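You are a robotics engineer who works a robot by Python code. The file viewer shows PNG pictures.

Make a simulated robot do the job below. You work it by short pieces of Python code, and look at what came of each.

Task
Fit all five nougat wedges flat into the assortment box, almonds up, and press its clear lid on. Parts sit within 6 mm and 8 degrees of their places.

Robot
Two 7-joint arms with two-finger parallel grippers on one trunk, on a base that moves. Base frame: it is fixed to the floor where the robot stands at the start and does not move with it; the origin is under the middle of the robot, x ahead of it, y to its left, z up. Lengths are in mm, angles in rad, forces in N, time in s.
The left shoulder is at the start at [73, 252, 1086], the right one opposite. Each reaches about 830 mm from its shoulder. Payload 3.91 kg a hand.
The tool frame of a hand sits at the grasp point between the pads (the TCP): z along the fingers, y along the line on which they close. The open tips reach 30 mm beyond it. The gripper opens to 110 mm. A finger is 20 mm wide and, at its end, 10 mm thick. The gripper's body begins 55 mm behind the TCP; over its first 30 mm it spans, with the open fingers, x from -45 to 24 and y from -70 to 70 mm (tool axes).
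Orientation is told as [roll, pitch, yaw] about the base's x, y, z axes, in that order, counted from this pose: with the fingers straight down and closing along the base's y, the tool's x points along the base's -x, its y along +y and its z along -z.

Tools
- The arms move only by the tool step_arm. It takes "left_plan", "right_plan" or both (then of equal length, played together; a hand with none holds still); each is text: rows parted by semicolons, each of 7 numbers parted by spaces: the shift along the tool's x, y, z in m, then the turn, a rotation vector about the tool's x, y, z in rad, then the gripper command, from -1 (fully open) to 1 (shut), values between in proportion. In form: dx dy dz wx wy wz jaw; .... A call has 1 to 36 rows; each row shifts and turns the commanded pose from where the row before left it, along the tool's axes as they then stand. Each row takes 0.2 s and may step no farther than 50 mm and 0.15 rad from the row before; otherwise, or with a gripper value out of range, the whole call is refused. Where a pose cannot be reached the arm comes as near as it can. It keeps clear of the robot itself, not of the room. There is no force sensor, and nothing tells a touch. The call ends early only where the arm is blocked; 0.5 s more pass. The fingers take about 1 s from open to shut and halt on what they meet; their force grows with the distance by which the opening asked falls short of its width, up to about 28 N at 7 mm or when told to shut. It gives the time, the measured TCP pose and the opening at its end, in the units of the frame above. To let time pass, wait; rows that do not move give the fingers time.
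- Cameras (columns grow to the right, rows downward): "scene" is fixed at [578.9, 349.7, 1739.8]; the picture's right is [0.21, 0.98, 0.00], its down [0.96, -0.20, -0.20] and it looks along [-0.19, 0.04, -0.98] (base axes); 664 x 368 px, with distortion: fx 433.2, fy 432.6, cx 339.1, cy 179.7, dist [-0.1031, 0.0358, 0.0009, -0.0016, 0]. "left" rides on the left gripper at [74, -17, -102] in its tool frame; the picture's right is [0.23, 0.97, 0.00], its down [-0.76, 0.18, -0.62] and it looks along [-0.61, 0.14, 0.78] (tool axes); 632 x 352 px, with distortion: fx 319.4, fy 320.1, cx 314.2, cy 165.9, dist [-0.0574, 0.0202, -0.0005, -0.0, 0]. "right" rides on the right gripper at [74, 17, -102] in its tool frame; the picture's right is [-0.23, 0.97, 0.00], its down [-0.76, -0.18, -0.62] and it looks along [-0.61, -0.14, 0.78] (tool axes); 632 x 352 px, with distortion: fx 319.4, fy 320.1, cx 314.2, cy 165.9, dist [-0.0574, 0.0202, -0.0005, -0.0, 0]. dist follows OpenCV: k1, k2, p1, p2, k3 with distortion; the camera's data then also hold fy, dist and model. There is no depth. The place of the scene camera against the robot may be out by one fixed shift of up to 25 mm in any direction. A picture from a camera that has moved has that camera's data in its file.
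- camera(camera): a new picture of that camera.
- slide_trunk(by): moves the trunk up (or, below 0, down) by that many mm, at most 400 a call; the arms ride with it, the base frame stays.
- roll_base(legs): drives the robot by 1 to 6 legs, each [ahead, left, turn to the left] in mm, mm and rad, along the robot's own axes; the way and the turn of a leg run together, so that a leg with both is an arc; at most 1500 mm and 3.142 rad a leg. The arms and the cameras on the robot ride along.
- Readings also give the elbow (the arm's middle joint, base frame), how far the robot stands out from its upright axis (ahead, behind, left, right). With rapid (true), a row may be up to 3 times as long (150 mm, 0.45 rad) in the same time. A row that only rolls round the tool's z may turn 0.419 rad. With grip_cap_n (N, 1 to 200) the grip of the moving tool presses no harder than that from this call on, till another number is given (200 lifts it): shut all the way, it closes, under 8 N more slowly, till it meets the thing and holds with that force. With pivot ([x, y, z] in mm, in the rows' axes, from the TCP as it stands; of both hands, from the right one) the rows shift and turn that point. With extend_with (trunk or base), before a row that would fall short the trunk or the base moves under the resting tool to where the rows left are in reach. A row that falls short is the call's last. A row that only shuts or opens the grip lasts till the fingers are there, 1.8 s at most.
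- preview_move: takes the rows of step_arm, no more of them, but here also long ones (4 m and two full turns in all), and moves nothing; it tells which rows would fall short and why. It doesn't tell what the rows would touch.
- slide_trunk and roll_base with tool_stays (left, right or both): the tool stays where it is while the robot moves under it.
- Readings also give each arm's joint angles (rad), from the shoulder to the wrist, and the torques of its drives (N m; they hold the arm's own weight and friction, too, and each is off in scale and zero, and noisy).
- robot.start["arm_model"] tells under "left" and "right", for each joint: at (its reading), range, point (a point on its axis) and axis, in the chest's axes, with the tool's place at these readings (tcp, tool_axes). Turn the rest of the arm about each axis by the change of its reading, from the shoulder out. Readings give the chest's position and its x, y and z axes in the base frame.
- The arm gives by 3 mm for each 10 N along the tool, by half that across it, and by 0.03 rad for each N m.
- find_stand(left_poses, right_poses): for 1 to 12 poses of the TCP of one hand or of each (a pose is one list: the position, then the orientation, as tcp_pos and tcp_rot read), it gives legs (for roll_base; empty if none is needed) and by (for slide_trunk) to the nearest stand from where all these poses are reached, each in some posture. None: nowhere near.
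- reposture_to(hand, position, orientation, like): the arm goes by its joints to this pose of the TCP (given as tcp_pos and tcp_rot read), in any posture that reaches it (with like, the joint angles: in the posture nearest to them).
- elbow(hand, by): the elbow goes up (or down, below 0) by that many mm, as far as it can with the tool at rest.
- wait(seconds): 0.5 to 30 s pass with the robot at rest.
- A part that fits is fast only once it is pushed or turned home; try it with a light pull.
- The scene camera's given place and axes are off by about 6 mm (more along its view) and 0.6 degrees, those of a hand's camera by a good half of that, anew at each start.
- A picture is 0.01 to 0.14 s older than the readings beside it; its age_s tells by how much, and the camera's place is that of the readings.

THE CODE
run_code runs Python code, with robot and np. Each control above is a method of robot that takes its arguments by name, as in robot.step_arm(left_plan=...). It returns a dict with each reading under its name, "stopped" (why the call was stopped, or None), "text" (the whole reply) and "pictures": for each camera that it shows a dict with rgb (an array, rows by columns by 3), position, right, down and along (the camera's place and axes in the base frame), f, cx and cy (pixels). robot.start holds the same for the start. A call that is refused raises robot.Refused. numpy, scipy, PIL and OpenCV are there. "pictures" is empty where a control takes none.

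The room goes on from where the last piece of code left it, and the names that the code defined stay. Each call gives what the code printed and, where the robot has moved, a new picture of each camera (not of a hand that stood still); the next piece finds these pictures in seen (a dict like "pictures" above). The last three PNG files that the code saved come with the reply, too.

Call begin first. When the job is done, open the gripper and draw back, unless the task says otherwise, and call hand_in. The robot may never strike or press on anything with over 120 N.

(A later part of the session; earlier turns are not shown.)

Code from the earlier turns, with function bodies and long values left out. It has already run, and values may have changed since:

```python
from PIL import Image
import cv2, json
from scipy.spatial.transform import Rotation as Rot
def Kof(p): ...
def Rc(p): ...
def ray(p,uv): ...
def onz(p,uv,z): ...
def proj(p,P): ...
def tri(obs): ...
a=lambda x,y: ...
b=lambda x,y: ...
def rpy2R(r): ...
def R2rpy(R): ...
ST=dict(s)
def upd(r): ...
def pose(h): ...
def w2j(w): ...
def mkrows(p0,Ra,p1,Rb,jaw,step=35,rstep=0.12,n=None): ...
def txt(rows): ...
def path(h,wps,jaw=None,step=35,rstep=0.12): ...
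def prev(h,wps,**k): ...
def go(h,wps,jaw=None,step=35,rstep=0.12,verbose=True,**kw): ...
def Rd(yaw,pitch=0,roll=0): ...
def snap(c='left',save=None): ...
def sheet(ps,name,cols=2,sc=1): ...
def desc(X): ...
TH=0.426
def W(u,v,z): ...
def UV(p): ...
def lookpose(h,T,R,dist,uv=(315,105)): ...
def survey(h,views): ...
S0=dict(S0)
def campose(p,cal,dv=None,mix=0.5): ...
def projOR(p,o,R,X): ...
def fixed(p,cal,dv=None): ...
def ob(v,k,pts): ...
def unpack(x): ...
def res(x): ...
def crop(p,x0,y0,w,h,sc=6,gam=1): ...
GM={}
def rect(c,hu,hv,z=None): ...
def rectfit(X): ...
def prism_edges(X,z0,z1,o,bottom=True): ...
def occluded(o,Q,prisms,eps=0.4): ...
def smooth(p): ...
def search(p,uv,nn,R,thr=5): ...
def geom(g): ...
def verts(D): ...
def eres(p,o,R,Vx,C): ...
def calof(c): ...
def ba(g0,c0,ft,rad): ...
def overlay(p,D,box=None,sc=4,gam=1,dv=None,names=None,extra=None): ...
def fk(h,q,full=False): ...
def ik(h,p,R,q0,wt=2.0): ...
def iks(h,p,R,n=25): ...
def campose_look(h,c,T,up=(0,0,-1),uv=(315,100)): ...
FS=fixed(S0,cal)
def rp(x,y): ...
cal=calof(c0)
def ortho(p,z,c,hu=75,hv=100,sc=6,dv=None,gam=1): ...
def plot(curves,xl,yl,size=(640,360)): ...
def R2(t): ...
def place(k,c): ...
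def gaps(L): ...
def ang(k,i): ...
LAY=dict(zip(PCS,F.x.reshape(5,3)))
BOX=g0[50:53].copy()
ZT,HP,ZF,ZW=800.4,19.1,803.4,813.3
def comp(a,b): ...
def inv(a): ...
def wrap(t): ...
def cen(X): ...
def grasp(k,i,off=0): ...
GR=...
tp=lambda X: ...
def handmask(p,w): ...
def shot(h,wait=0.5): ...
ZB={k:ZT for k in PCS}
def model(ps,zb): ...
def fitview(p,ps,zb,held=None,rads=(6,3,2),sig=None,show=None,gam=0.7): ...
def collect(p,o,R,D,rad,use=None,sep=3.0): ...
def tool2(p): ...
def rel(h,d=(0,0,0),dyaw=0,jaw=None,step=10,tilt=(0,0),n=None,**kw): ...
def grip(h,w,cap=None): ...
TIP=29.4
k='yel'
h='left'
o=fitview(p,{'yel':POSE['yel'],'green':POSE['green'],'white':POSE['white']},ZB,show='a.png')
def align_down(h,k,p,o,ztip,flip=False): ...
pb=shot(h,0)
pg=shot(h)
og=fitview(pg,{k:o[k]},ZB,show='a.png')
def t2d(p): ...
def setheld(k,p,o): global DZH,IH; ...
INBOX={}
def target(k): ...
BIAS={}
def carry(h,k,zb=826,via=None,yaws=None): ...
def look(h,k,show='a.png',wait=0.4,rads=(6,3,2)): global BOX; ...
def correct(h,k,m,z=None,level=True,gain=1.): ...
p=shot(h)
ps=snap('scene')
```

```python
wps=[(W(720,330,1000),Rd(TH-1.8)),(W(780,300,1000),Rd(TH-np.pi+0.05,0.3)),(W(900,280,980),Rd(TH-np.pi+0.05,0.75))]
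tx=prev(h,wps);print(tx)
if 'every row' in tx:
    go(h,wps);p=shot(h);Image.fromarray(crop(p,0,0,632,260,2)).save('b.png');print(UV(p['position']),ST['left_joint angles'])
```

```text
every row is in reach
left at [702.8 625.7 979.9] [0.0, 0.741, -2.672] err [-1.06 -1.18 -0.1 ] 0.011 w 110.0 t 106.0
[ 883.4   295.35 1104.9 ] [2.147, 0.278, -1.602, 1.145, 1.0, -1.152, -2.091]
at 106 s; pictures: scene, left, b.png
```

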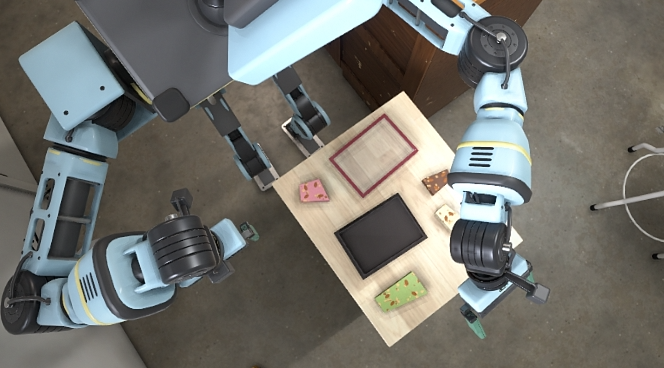

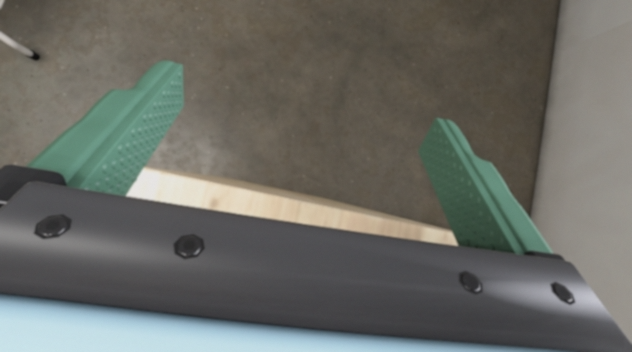

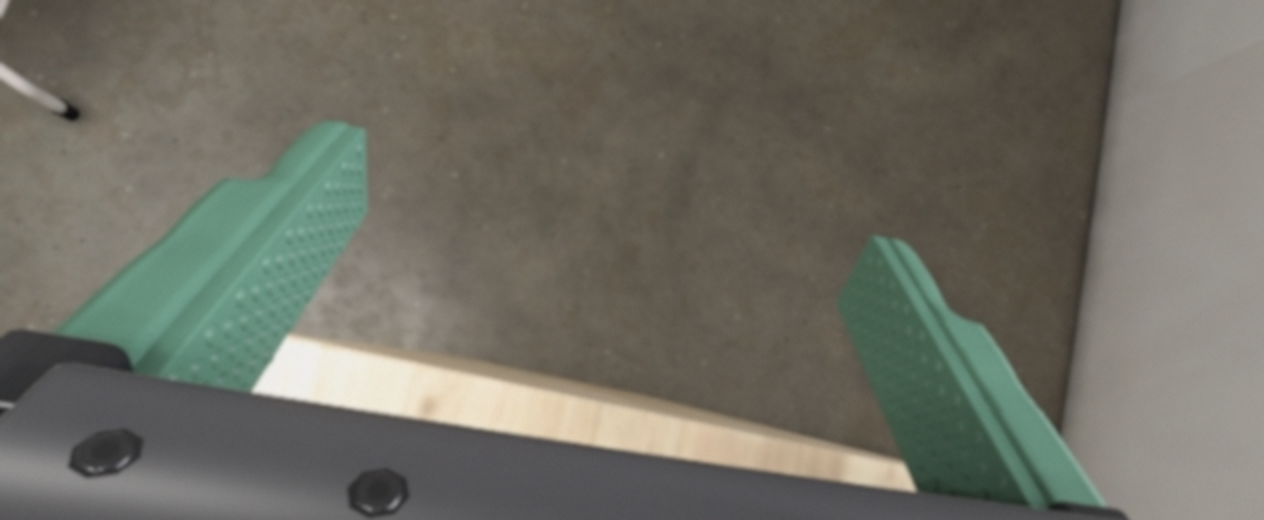

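```python
ps2=snap('scene');pr=snap('right')
Image.fromarray(crop(ps,0,0,664,368,2,0.7)).save('a.png');Image.fromarray(crop(pr,0,0,632,260,2,0.7)).save('b.png')
for q in(ps,ps2,pr,p):
    im=q['rgb'].astype(float);mm=(im[...,0]>1.9*im[...,2])&(im[...,1]>1.5*im[...,2])&(im[...,0]>60)
    n,lab,st,ce=cv2.connectedComponentsWithStats(mm.astype(np.uint8));print([(ce[i].round().tolist(),int(st[i,4])) for i in range(1,n) if st[i,4]>3])
```

```text
[([408.0, 5.0], 14), ([437.0, 22.0], 2124), ([402.0, 10.0], 23), ([393.0, 24.0], 11), ([409.0, 25.0], 9), ([402.0, 38.0], 4), ([429.0, 179.0], 5), ([436.0, 187.0], 8), ([319.0, 196.0], 6), ([450.0, 213.0], 5), ([446.0, 218.0], 6), ([468.0, 228.0], 4), ([406.0, 282.0], 15), ([386.0, 295.0], 16), ([414.0, 293.0], 11), ([392.0, 302.0], 10), ([255.0, 367.0], 9)]
[([457.0, 3.0], 16), ([480.0, 1.0], 32), ([424.0, 51.0], 287), ([420.0, 64.0], 9), ([436.0, 187.0], 5), ([451.0, 214.0], 5), ([446.0, 218.0], 6), ([406.0, 282.0], 15), ([386.0, 295.0], 16), ([414.0, 293.0], 13), ([392.0, 303.0], 13), ([255.0, 367.0], 9)]
[([239.0, 62.0], 136), ([552.0, 160.0], 5)]
[]
at 106 s; pictures: a.png, b.png
```

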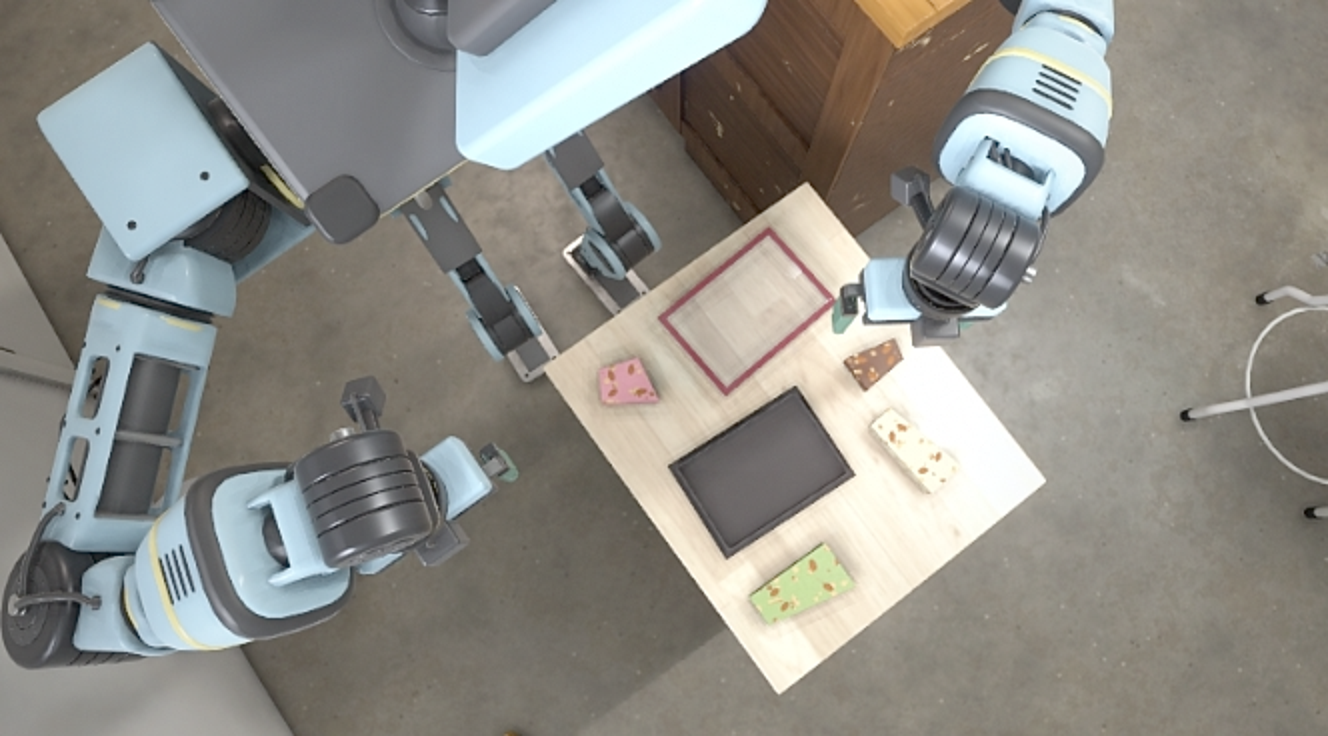

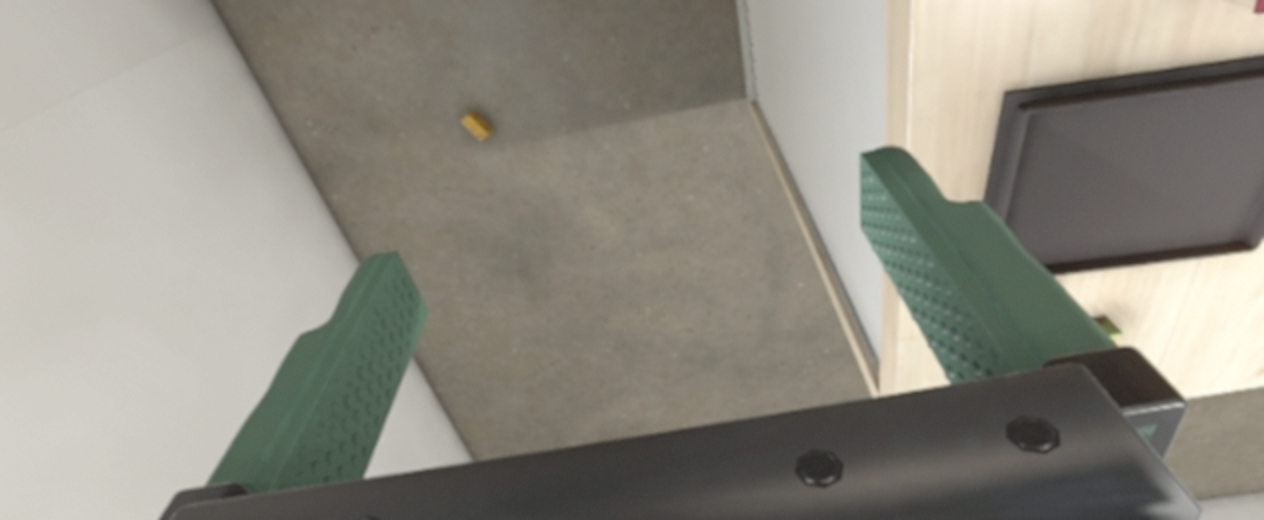

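```python
go('left',[(W(780,300,1000),Rd(TH-np.pi+0.05,0.3)),(W(720,330,1000),Rd(TH-1.8)),(W(620,330,1020),Rd(TH-0.3))])
pr1=shot('right',0)
print('yellow',UV(onz(fixed(pr1,cal),(238.5,62.5),15)),UV(onz(FS,(255,367),15)))
wps=[(W(520,-220,1020),Rd(TH-0.9,0.3))];print(prev('right',wps));go('right',wps);pr2=shot('right')
wps=[(W(500,-200,1020),Rd(TH-1.9,0.25))];print(prev('right',wps));go('right',wps);pr3=shot('right')
Image.fromarray(np.vstack([crop(pr2,0,0,632,260,2,0.7),crop(pr3,0,0,632,260,2,0.7)])).save('a.png');print(ST['right_elbow'],ST['stands out'])
```

```text
left at [ 431.6  554.9 1015.9] [0.004, -0.012, 0.132] err [ 3.38 -1.81 -4.1 ] 0.014 w 110.0 t 112.7
yellow [[ 812.61 -397.09   15.  ]] [[ 788.64 -395.03   15.  ]]
every row is in reach
right at [ 566.    15.3 1019.2] [0.004, 0.303, -0.474] err [ 1.56  0.76 -0.8 ] 0.005 w 110.0 t 114.8
every row is in reach
right at [ 538.    23.6 1019.3] [0.0, 0.251, -1.477] err [ 0.04 -0.89 -0.7 ] 0.0032 w 110.0 t 117.5
[387.6, -273.2, 1102.1] [519.0, 305.0, 496.0, 653.0]
at 118 s; pictures: scene, right, left, a.png
```

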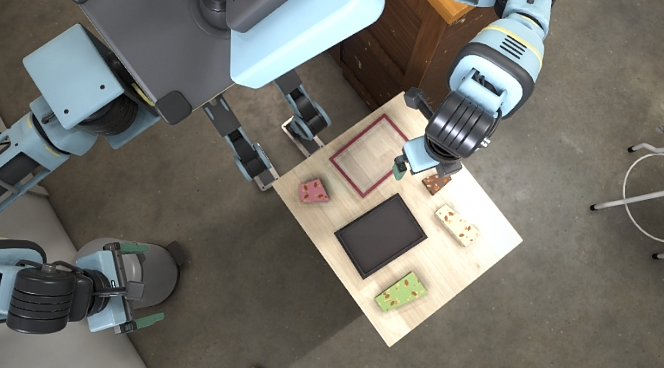

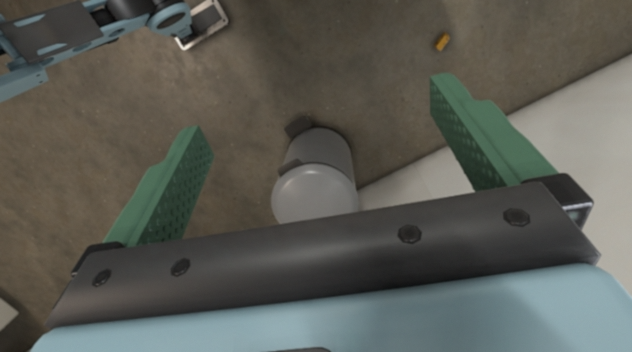

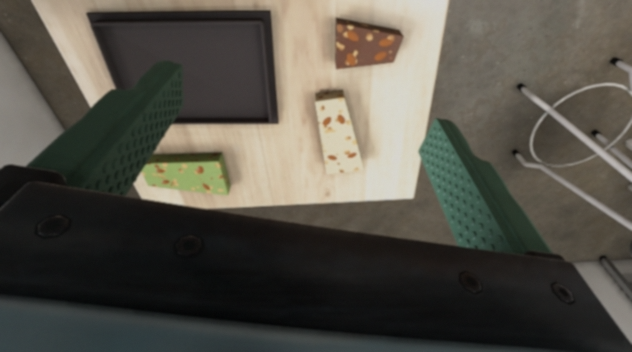

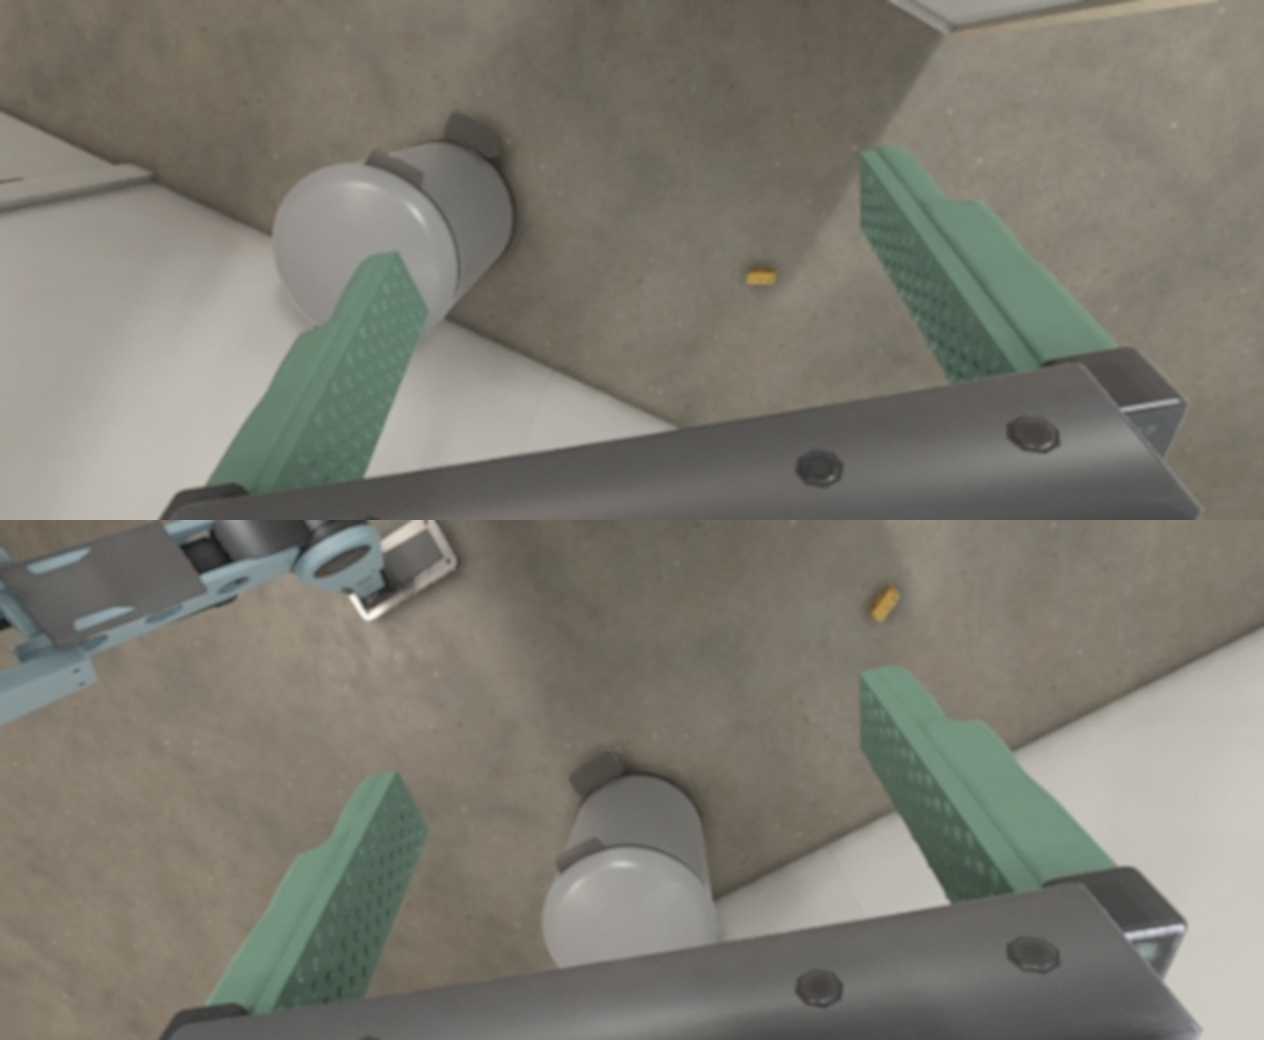

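```python
F2=fixed(pr2,cal);F3=fixed(pr3,cal)
Y,e=tri([(fixed(pr1,cal),(238.5,62.5)),(F2,(380.5,138)),(F3,(442,41.5))]);print(Y,UV(Y),e)
print('pedal',UV(onz(F2,[(226,56),(248,64),(250,80)],20)));print('bin base',UV(onz(F2,[(222,71),(252,90),(256,110)],0)),UV(onz(F3,[(290,140),(320,128),(350,145)],0)))
X,e=tri([(F2,(199,83)),(F3,(291,166))]);print('bin top',UV(X),e, UV(onz(FS,[(70,280),(110,238),(150,275),(110,318)],X[2])))
print('table foot',UV(onz(F2,[(473,16),(445,0),(610,0)],0)));print('wall',UV(onz(F2,[(76,90),(340,214)],0)))
print('foot',UV(onz(F3,[(184,50),(229,23)],0)))
for hh in('left','right'):
    for y in(TH,TH-0.8,TH-1.5):
        print(hh,y,robot.find_stand(**{hh+'_poses':[[Y[0],Y[1],45,0,0,y],[Y[0],Y[1],150,0,0,y]]})['text'])
```

```text
[905.76 -27.31  10.14] [ 813.52 -399.16   10.14] [0.2, 0.2, 0.5]
pedal [[ 200.53 -380.93   20.  ]
 [ 279.27 -372.15   20.  ]
 [ 305.65 -418.86   20.  ]]
bin base [[ 199.78 -438.38    0.  ]
 [ 321.66 -452.46    0.  ]
 [ 362.1  -512.84    0.  ]] [[ 187.77 -437.13    0.  ]
 [ 310.73 -454.31    0.  ]
 [ 374.4  -569.65    0.  ]]
bin top [ 271.88 -396.78  405.53] [1.4, 1.2] [[ 212.22 -619.09  405.53]
 [ 175.89 -444.05  405.53]
 [ 349.86 -398.42  405.53]
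 [ 386.52 -571.92  405.53]]
table foot [[ 876.78   89.53    0.  ]
 [ 770.44   88.73    0.  ]
 [1231.95  318.75    0.  ]]
wall [[-289.54 -749.23    0.  ]
 [ 833.23 -753.18    0.  ]]
foot [[ 48.71  30.26   0.  ]
 [237.37  14.65   0.  ]]
left 0.426 legs: [[1050.0, -525.0, 0.0], [0.0, 0.0, 1.571]]
by: -300.0
left -0.37400000000000005 legs: [[1050.0, -525.0, 0.0], [0.0, 0.0, 1.571]]
by: -300.0
left -1.074 legs: [[1050.0, -525.0, 0.0], [0.0, 0.0, 1.571]]
by: -300.0
right 0.426 legs: [[975.0, -300.0, 0.0], [0.0, 0.0, -1.047]]
by: -300.0
right -0.37400000000000005 legs: [[975.0, -300.0, 0.0], [0.0, 0.0, -1.047]]
by: -300.0
right -1.074 legs: [[975.0, -300.0, 0.0], [0.0, 0.0, -1.047]]
by: -300.0
at 118 s; pictures: scene
```

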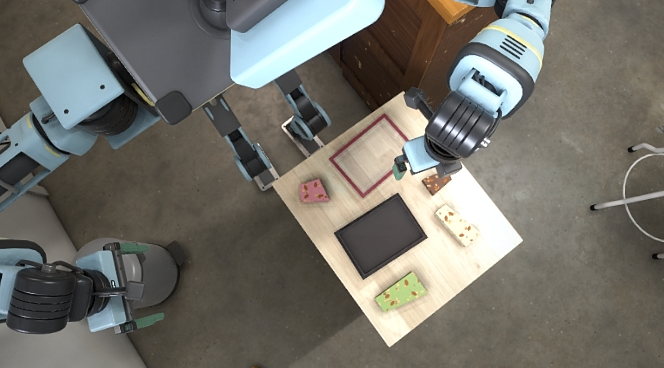

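```python
B0=np.array(ST['robot x, y, heading'])
def RB(x,y,z,B=None):
    B=np.array(ST['robot x, y, heading']) if B is None else B
    return np.r_[B[:2]+R2(B[2])@[x,y],z]
for pt in(0,-0.45):
  for y in(-400,-250):
    for x in(150,300,400,500,600):
        r=robot.find_stand(right_poses=[list(RB(x,y,40))+[0,pt,TH]]);print(pt,x,y,r.get('legs'),r.get('by'))
```

```text
0 150 -400 [] -300.0
0 300 -400 [] -300.0
0 400 -400 [[-75.0, -225.0, 0.0], [0.0, 0.0, 0.524]] -300.0
0 500 -400 [[975.0, -300.0, 0.0], [0.0, 0.0, -1.571]] -300.0
0 600 -400 [[975.0, -300.0, 0.0], [0.0, 0.0, -1.571]] -300.0
0 150 -250 [[-75.0, 75.0, 0.0]] -300.0
0 300 -250 [] -300.0
0 400 -250 [[-75.0, -150.0, 0.0], [0.0, 0.0, 0.524]] -300.0
0 500 -250 None None
0 600 -250 [[1050.0, -75.0, 0.0], [0.0, 0.0, -1.571]] -300.0
-0.45 150 -400 [[-75.0, -75.0, 0.0]] -300.0
-0.45 300 -400 [] -300.0
-0.45 400 -400 [[-75.0, -150.0, 0.0], [0.0, 0.0, 0.262]] -300.0
-0.45 500 -400 None None
-0.45 600 -400 None None
-0.45 150 -250 [[-75.0, 75.0, 0.0]] -300.0
-0.45 300 -250 [] -300.0
-0.45 400 -250 [] -300.0
-0.45 500 -250 [[-75.0, -225.0, 0.0], [0.0, 0.0, 1.047]] -300.0
-0.45 600 -250 None None
at 118 s; pictures: scene
```

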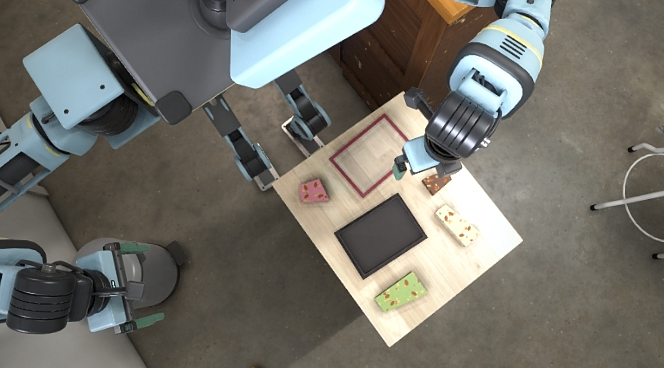

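```python
def toRB(p):
    B=np.array(ST['robot x, y, heading']);p=np.array(p,float);return np.r_[R2(-B[2])@(p[:2]-B[:2]),p[2]]
def status():
    B=np.array(ST['robot x, y, heading']);print('base uv',UV(B[:2]),'head',round(B[2]-TH,3),'out',ST['stands out'],'chest',toRB(ST['chest position']),'travel',ST['trunk travel left (down, up)'])
    for hh in('left','right'): print(' ',hh,'tcp',UV(ST[hh+'_tcp_pos']),'rb',toRB(ST[hh+'_tcp_pos']),'elbow',UV(ST[hh+'_elbow']),'rb',toRB(ST[hh+'_elbow']),np.array(ST[hh+'_joint angles']))
go('left',[(RB(520,240,1030),Rd(TH-0.2))])
go('right',[(RB(450,-250,1020),Rd(TH-0.8)),(RB(540,-60,1020),Rd(TH))])
status()
r=upd(robot.roll_base(legs=[[-40,-262,0]]));print(r['stopped']);status()
```

```text
left at [ 435.7  656.5 1030.7] [-0.001, 0.007, 0.223] err [-1.15  0.87  0.7 ] 0.0077 w 110.0 t 119.2
right at [ 577.8  390.3 1021. ] [-0.008, 0.01, 0.422] err [-1.23 -0.31  1.  ] 0.0134 w 110.0 t 123.1
base uv [148.73 176.51] head 0.0 out [589.0, 302.0, 540.0, 391.0] chest [  53.92    0.24 1112.4 ] travel [-358.0, 156.0]
  left tcp [ 667.87  417.64 1030.8 ] rb [ 519.14  241.13 1030.8 ] elbow [ 472.22  644.46 1143.3 ] rb [ 323.48  467.95 1143.3 ] [ 2.24  0.79 -1.42  1.72  1.72 -1.81  0.76]
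  right tcp [ 687.44  116.65 1021.  ] rb [ 538.71  -59.86 1021.  ] elbow [ 542.12 -143.33 1145.5 ] rb [ 393.39 -319.85 1145.5 ] [ 2.21  0.3  -1.41  1.45 -1.48  1.78 -1.97]
None
base uv [110.22 -85.27] head -0.005 out [588.0, 302.0, 540.0, 392.0] chest [  52.55    2.11 1112.2 ] travel [-366.0, 148.0]
  left tcp [ 628.27  154.92 1031.1 ] rb [ 516.85  242.78 1031.1 ] elbow [ 433.24  382.89 1141.6 ] rb [ 320.68  469.77 1141.6 ] [ 2.24  0.79 -1.42  1.72  1.72 -1.81  0.76]
  right tcp [ 647.39 -145.86 1019.9 ] rb [ 537.47  -57.9  1019.9 ] elbow [ 502.38 -409.5  1145.2 ] rb [ 393.78 -322.27 1145.2 ] [ 2.21  0.3  -1.41  1.45 -1.48  1.78 -1.98]
at 126 s; pictures: scene, right, left
```

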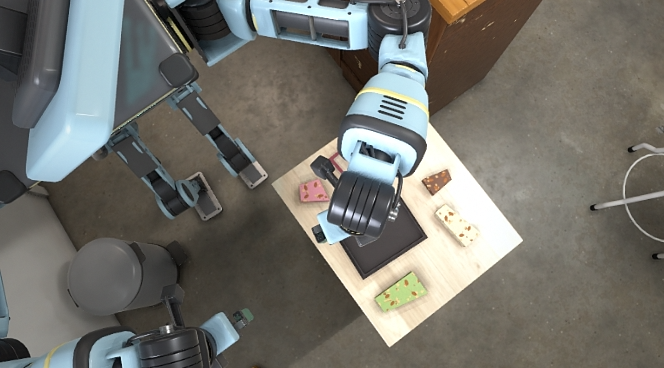

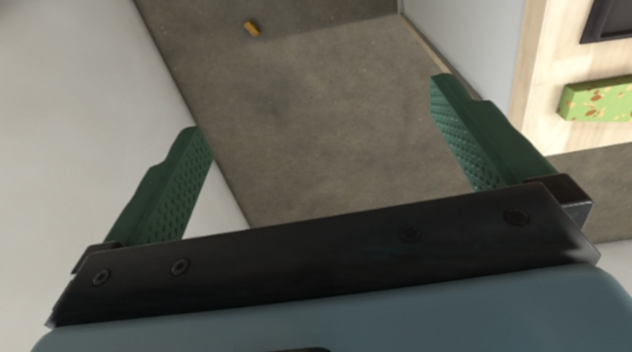

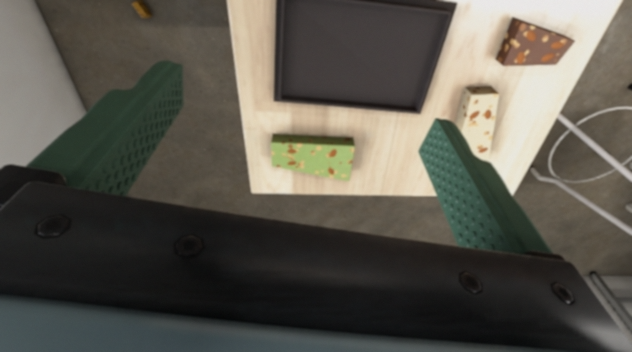

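```python
def drive(u,v,head=None):
    B=np.array(ST['robot x, y, heading']);legs=[];hd=B[2]
    if head is not None and abs(wrap(TH+head-hd))>0.01: legs.append([0,0,float(wrap(TH+head-hd))]);hd=TH+head
    d=R2(-hd)@(W(u,v,0)[:2]-B[:2])
    if np.linalg.norm(d)>3: legs.append([float(d[0]),float(d[1]),0])
    r=upd(robot.roll_base(legs=legs));print(legs,r['stopped']);status();return r
r=drive(300,-140,-0.18)
```

```text
[[0, 0, -0.17499999999999982], [196.51677879285305, -19.873466663044866, 0]] stopped in leg 2: the robot was blocked (the scanner: something stands in the base's way); the commanded pose is now the measured one
base uv [149.94 -95.49] head -0.181 out [588.0, 302.0, 540.0, 392.0] chest [  49.74   -0.17 1111.2 ] travel [-366.0, 148.0]
  left tcp [ 699.77   49.67 1030.6 ] rb [ 514.71  241.77 1030.6 ] elbow [ 547.29  306.54 1142.9 ] rb [ 318.48  467.   1142.9 ] [ 2.24  0.79 -1.42  1.72  1.72 -1.81  0.76]
  right tcp [ 665.63 -248.91 1020.1 ] rb [ 534.89  -58.07 1020.1 ] elbow [ 479.57 -482.28 1149.4 ] rb [ 393.87 -321.13 1149.4 ] [ 2.21  0.3  -1.41  1.45 -1.48  1.78 -1.98]
at 130 s; pictures: scene, right, left
```

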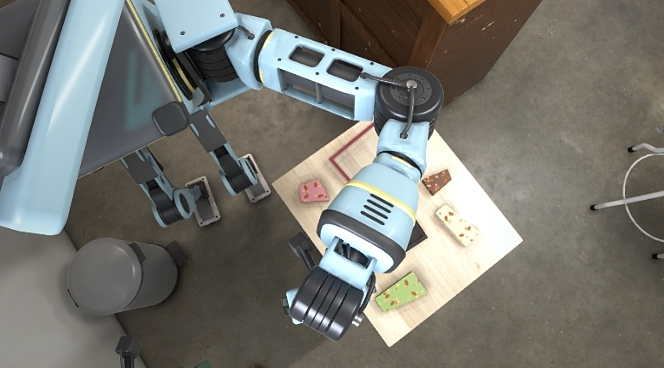

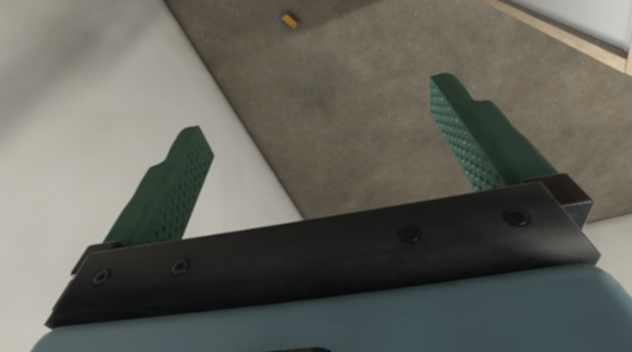

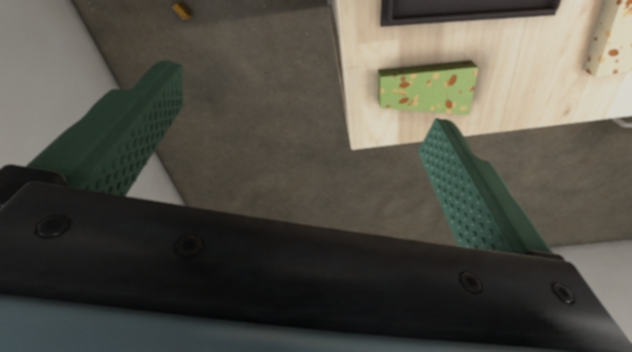

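```python
r=drive(20,-30,-0.18)
hd=ST['robot x, y, heading'][2]
wps=[(RB(470,-130,1200),Rd(hd+0.2,-0.45))];print(prev('right',wps));go('right',wps)
wps=[(RB(450,200,1150),Rd(hd,0))];print(prev('left',wps));go('left',wps)
status();RM=[shot('right')]
```

```text
[[-139.6065778258192, 41.03368769621989, 0]] None
base uv [ 14.33 -33.52] head -0.179 out [587.0, 302.0, 540.0, 392.0] chest [  52.15    2.73 1111.6 ] travel [-366.0, 148.0]
  left tcp [ 567.14  114.58 1031.4 ] rb [ 517.6   244.16 1031.4 ] elbow [ 413.31  371.62 1144.7 ] rb [ 320.47  469.7  1144.7 ] [ 2.24  0.79 -1.42  1.72  1.72 -1.81  0.76]
  right tcp [ 532.26 -184.43 1021.2 ] rb [ 536.52  -56.29 1021.2 ] elbow [ 346.66 -417.02 1146.7 ] rb [ 395.3  -318.21 1146.7 ] [ 2.21  0.3  -1.41  1.45 -1.48  1.78 -1.98]
every row is in reach
right at [ 515.   -33.9 1201.6] [0.0, -0.449, 0.449] err [0.58 1.84 1.6 ] 0.0022 w 110.0 t 133.6
every row is in reach
left at [ 413.5  278.7 1148.5] [0.003, 0.001, 0.25] err [-0.44 -0.75 -1.5 ] 0.0044 w 110.0 t 135.7
base uv [ 13.92 -33.22] head -0.179 out [505.0, 304.0, 516.0, 489.0] chest [  54.09    1.83 1103.6 ] travel [-358.0, 156.0]
  left tcp [ 491.71   82.92 1148.5 ] rb [ 449.48  199.35 1148.5 ] elbow [ 399.6   351.82 1223.  ] rb [ 310.96  447.55 1223.  ] [ 2.58  0.71 -1.45  1.76  2.03 -1.92  1.16]
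  right tcp [ 454.87 -243.64 1201.4 ] rb [ 471.38 -128.55 1201.4 ] elbow [ 256.36 -500.57 1241.5 ] rb [ 321.78 -416.72 1241.5 ] [ 2.6   0.61 -1.3   1.84 -1.41  1.77 -2.06]
at 136 s; pictures: scene, right, left
```

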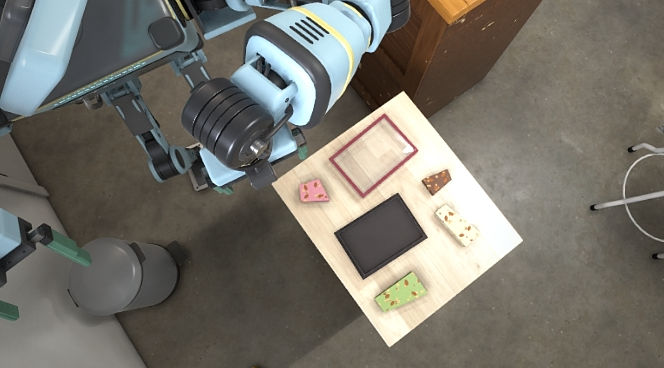

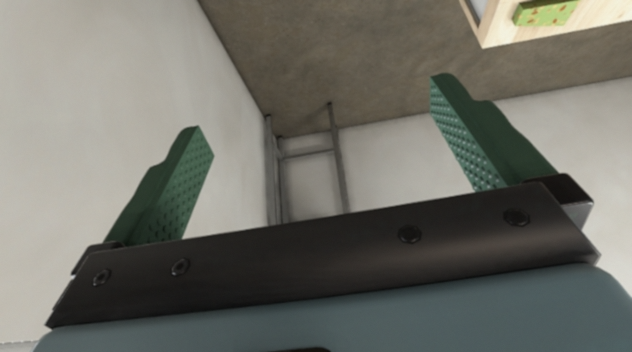

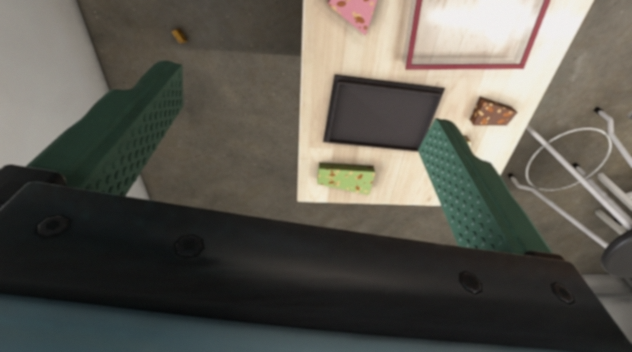

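```python
r=drive(0,-90)
for i in range(4):
    r=upd(robot.roll_base(legs=[[0,0,0.85]]));print(r['stopped'],ST['robot x, y, heading'])
    if r['stopped']: break
    RM.append(shot('right',0))
Image.fromarray(np.vstack([np.rot90(crop(p,0,0,632,240,2,0.8),2) for p in RM[1:3]])).save('a.png')
Image.fromarray(np.vstack([np.rot90(crop(p,0,0,632,240,2,0.8),2) for p in RM[3:5]])).save('b.png')
```

```text
[[-3.584504786935692, -58.35087167970762, 0]] None
base uv [  0.71 -90.15] head -0.182 out [505.0, 304.0, 515.0, 490.0] chest [  53.38    2.48 1104.  ] travel [-358.0, 156.0]
  left tcp [ 477.35   25.86 1149.3 ] rb [ 447.77  200.36 1149.3 ] elbow [ 385.88  296.43 1221.8 ] rb [ 308.84  449.92 1221.8 ] [ 2.58  0.71 -1.45  1.76  2.04 -1.92  1.16]
  right tcp [ 440.3  -301.16 1199.6 ] rb [ 470.52 -127.96 1199.6 ] elbow [ 240.18 -557.04 1241.2 ] rb [ 320.02 -415.83 1241.2 ] [ 2.6   0.61 -1.3   1.84 -1.41  1.77 -2.06]
None [37.4, -83.7, 1.083]
None [35.8, -76.8, 1.94]
None [40.7, -75.0, 2.784]
None [37.3, -81.3, -2.667]
at 148 s; pictures: scene, right, left, a.png, b.png
```

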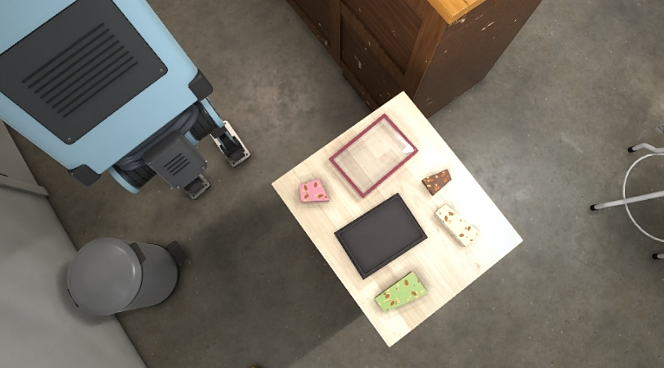

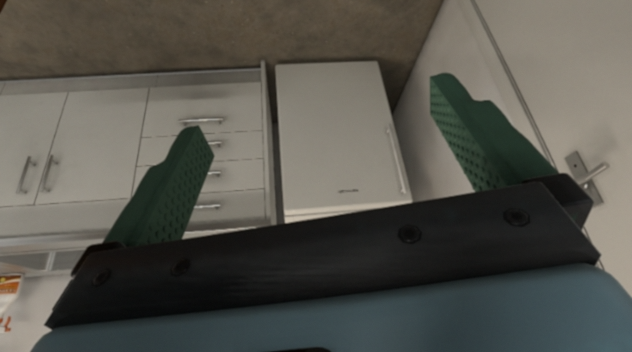

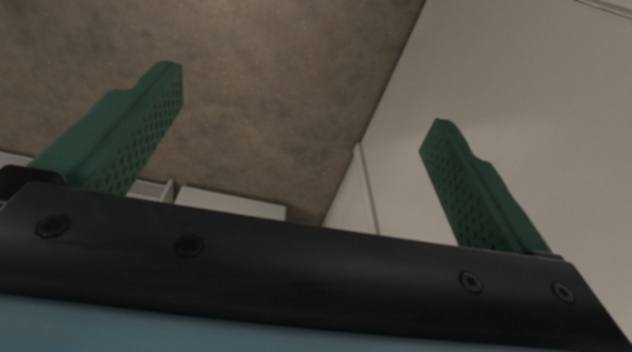

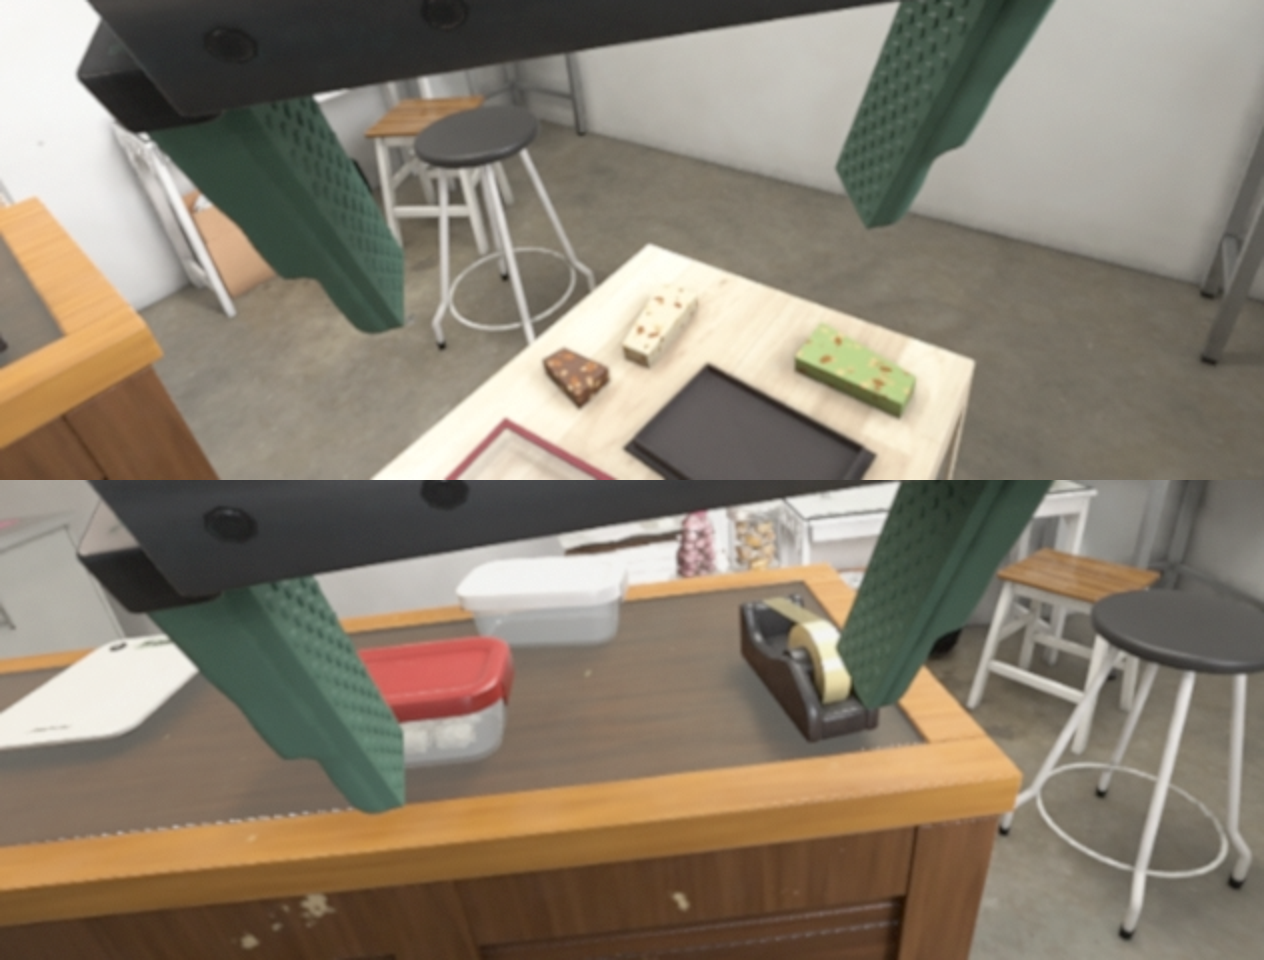

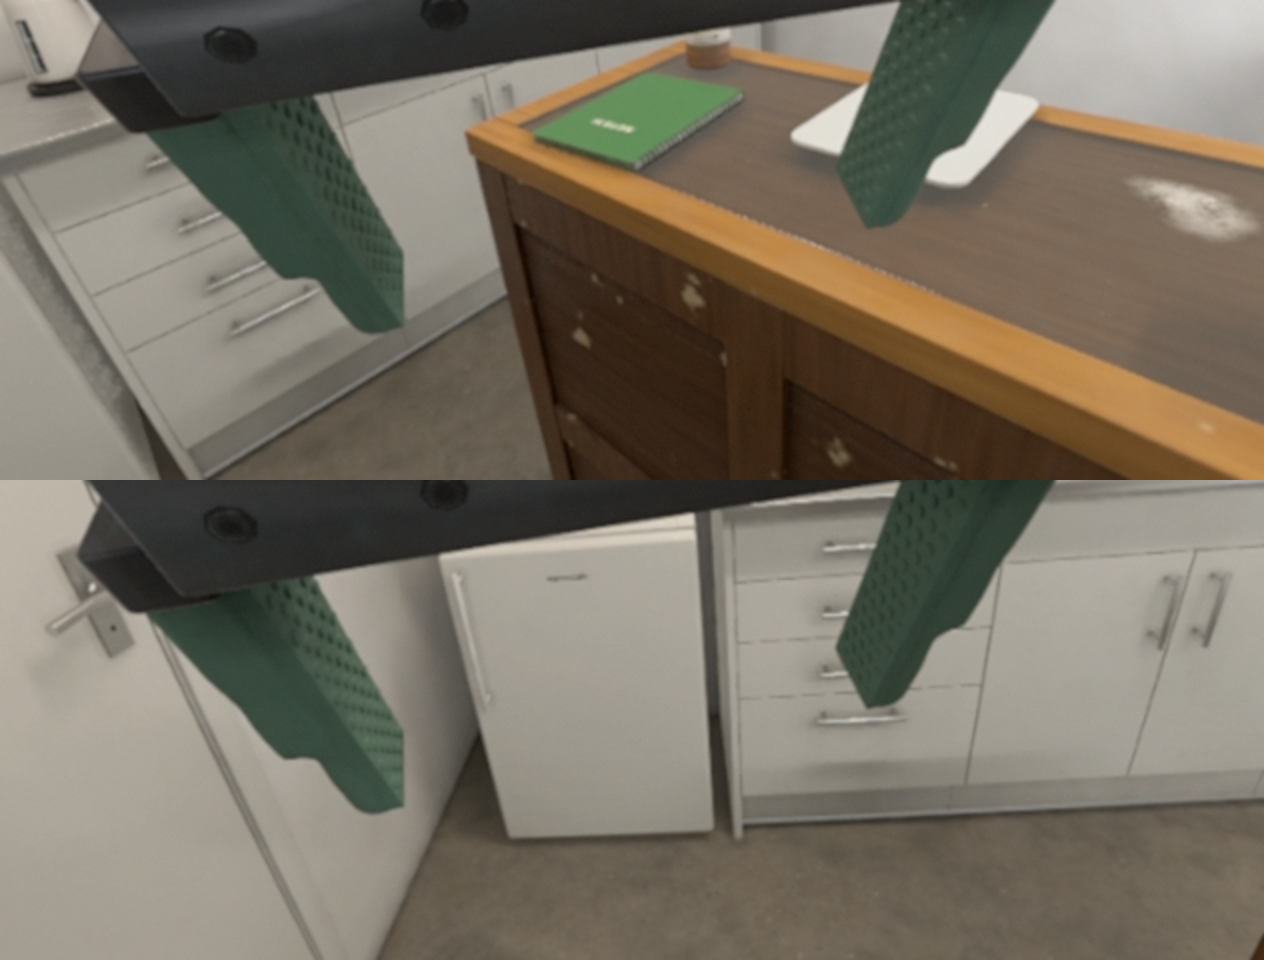

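```python
def rr(x,y): return (632-x/2-.5,240-y/2-.5)
FR=[fixed(p,cal) for p in RM]
print('island',UV(onz(FR[3],[rr(467,130),rr(690,40),rr(1264,148)],968)),UV(onz(FR[2],[rr(830,85),rr(1020,295),rr(0,180)],968)))
print('kitchen',UV(onz(FR[4],[rr(510,358),rr(714,350),rr(742,345),rr(1264,320)],0)),UV(onz(FR[3],[rr(205,478),rr(505,297)],0)))
print('stool',UV(onz(FR[1],[rr(441,345),rr(504,277),rr(595,288)],0)),UV(onz(FR[2],[rr(1004,352),rr(1126,455),rr(1236,402),rr(1101,313)],0)))
print('wood stool',UV(onz(FR[2],[rr(972,228),rr(1080,272)],0)),'ladder',UV(onz(FR[1],[rr(232,316),rr(150,305)],0)))
print('far wall',UV(onz(FR[1],[rr(600,138),rr(1200,282),rr(1210,360),rr(580,135)],0)))
def floormap(ps,z=0,u0=-2200,u1=2400,v0=-1000,v1=3000,sc=0.25,mx=2.6):
    uu,vv=np.meshgrid(u1-np.arange(int((u1-u0)*sc))/sc,v1-np.arange(int((v1-v0)*sc))/sc,indexing='ij')
    X=np.stack([uu*np.cos(TH)-vv*np.sin(TH),uu*np.sin(TH)+vv*np.cos(TH),np.full(uu.shape,z)],-1).reshape(-1,3)
    out=np.zeros(uu.shape+(3,),np.uint8);best=np.full(uu.shape,1e9)
    for p in ps:
        o,R=campose(p,cal);q=(X-o)@R;uv=projOR(p,o,R,X).reshape(uu.shape+(2,)).astype(np.float32);H,Wd=p['rgb'].shape[:2]
        ok=((q[:,2]>0)&(np.hypot(q[:,0],q[:,1])<1.3*q[:,2])).reshape(uu.shape)&(uv[...,0]>0)&(uv[...,0]<Wd-1)&(uv[...,1]>0)&(uv[...,1]<H-1)
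        if p['cam'] in GM: ok&=cv2.remap(GM[p['cam']].astype(np.uint8),uv[...,0],uv[...,1],cv2.INTER_NEAREST)==0
        im=cv2.remap(p['rgb'],uv[...,0],uv[...,1],cv2.INTER_LINEAR);d=np.linalg.norm(X-o,axis=1).reshape(uu.shape);ok&=(d<best)&(d<mx*1500)
        out[ok]=im[ok];best[ok]=d[ok]
    for u_ in range(-2000,u1,500): y=int((u1-u_)*sc);cv2.line(out,(0,y),(out.shape[1],y),(0,200,255),1);cv2.putText(out,str(u_),(2,y-2),0,.45,(0,255,255))
    for v_ in range(-1000,v1,500): x=int((v1-v_)*sc);cv2.line(out,(x,0),(x,out.shape[0]),(0,200,255),1);cv2.putText(out,str(v_),(x+2,12),0,.45,(0,255,255))
    return out
Image.fromarray(floormap(RM+[S0])).save('a.png')
```

```text
island [[-809.28  582.76  968.  ]
 [-800.26  978.92  968.  ]
 [-129.39  978.06  968.  ]] [[ 405.47  969.35  968.  ]
 [ 401.7   574.44  968.  ]
 [-633.34  979.05  968.  ]]
kitchen [[-1661.22  -515.19     0.  ]
 [-1664.24    49.63     0.  ]
 [-1678.58   126.11     0.  ]
 [-1675.78  1477.7      0.  ]] [[-1686.31   125.29     0.  ]
 [-1673.22  1001.3      0.  ]]
stool [[1042.71 1425.3     0.  ]
 [1361.81 1507.25    0.  ]
 [1477.05 1205.82    0.  ]] [[1043.68 1414.95    0.  ]
 [1126.02 1095.03    0.  ]
 [1452.17 1183.86    0.  ]
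 [1366.68 1502.45    0.  ]]
wood stool [[1245.44 1948.76    0.  ]
 [1425.89 1672.36    0.  ]] ladder [[ 731.91 2151.75    0.  ]
 [ 584.17 2489.99    0.  ]]
far wall [[2328.14 1916.03    0.  ]
 [2375.16 -287.93    0.  ]
 [2039.38 -304.87    0.  ]
 [2310.19 2027.56    0.  ]]
at 148 s; pictures: a.png
```

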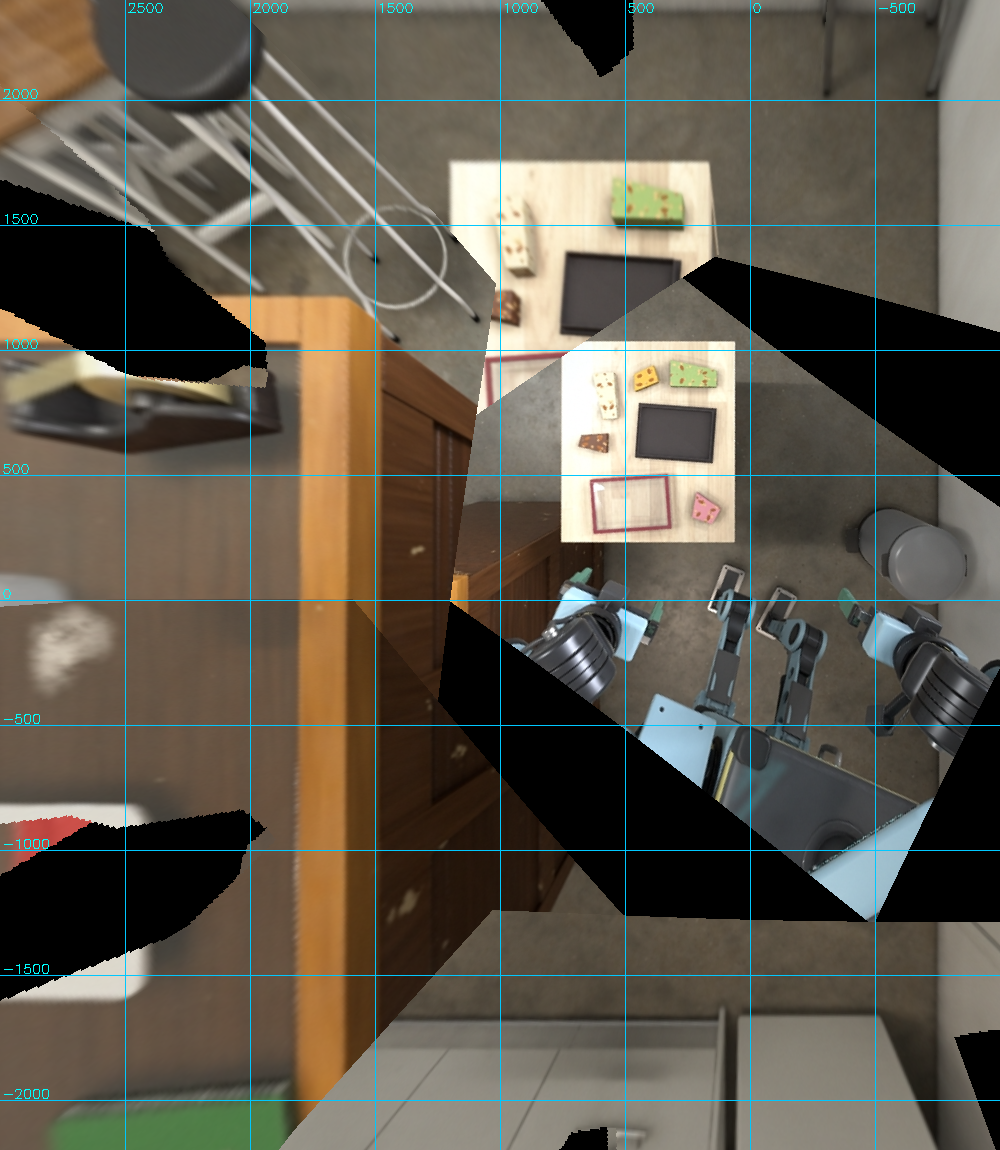

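```python
r=upd(robot.slide_trunk(by=130));print(r['stopped']);status()
r=drive(-850,-20)
r=upd(robot.roll_base(legs=[[0,0,-1.2]]));print(r['stopped']);RM.append(shot('right',0));status()
Image.fromarray(np.rot90(crop(RM[-1],0,0,632,240,2,0.7),2)).save('a.png')
```

```text
None
base uv [  0.33 -89.54] head -3.093 out [507.0, 280.0, 500.0, 473.0] chest [   6.43   -1.28 1240.6 ] travel [-488.0, 26.0]
  left tcp [-440.57 -308.29 1276.3 ] rb [ 451.01  197.08 1276.3 ] elbow [-270.   -529.89 1329.4 ] rb [ 291.4  426.7 1329.4] [ 2.11  0.63 -1.3   1.61  1.86 -2.    1.08]
  right tcp [-479.27   19.27 1328.3 ] rb [ 473.75 -131.98 1328.3 ] elbow [-327.9   294.52 1338.1 ] rb [ 309.19 -399.55 1338.1 ] [ 2.12  0.53 -1.15  1.72 -1.59  1.86 -2.16]
[[845.9478437875106, -110.7599072567672, 0]] None
base uv [-846.02  -23.5 ] head -3.089 out [506.0, 280.0, 500.0, 473.0] chest [  11.58   -0.04 1240.5 ] travel [-488.0, 26.0]
  left tcp [-1288.78  -241.74  1278.4 ] rb [ 453.62  194.67 1278.4 ] elbow [-1123.32  -466.39  1331.5 ] rb [ 300.2  427.7 1331.5] [ 2.12  0.63 -1.3   1.61  1.86 -2.01  1.08]
  right tcp [-1328.93    84.07  1329.2 ] rb [ 476.59 -132.8  1329.2 ] elbow [-1176.39   358.02  1337.7 ] rb [ 309.86 -398.36 1337.7 ] [ 2.12  0.53 -1.15  1.72 -1.59  1.86 -2.16]
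None
base uv [-845.17  -18.72] head 1.985 out [505.0, 280.0, 500.0, 473.0] chest [   3.59    6.04 1240.5 ] travel [-488.0, 26.0]
  left tcp [-1213.52   307.66  1279.2 ] rb [ 447.03  205.84 1279.2 ] elbow [-1359.62    71.86  1331.1 ] rb [ 289.97  434.49 1331.1 ] [ 2.12  0.63 -1.3   1.61  1.86 -2.01  1.08]
  right tcp [-922.01  462.43 1331.1 ] rb [ 471.39 -123.3  1331.1 ] elbow [-612.27  419.5  1340.4 ] rb [ 307.43 -389.58 1340.4 ] [ 2.12  0.53 -1.15  1.72 -1.59  1.86 -2.16]
at 158 s; pictures: scene, right, left, a.png
```

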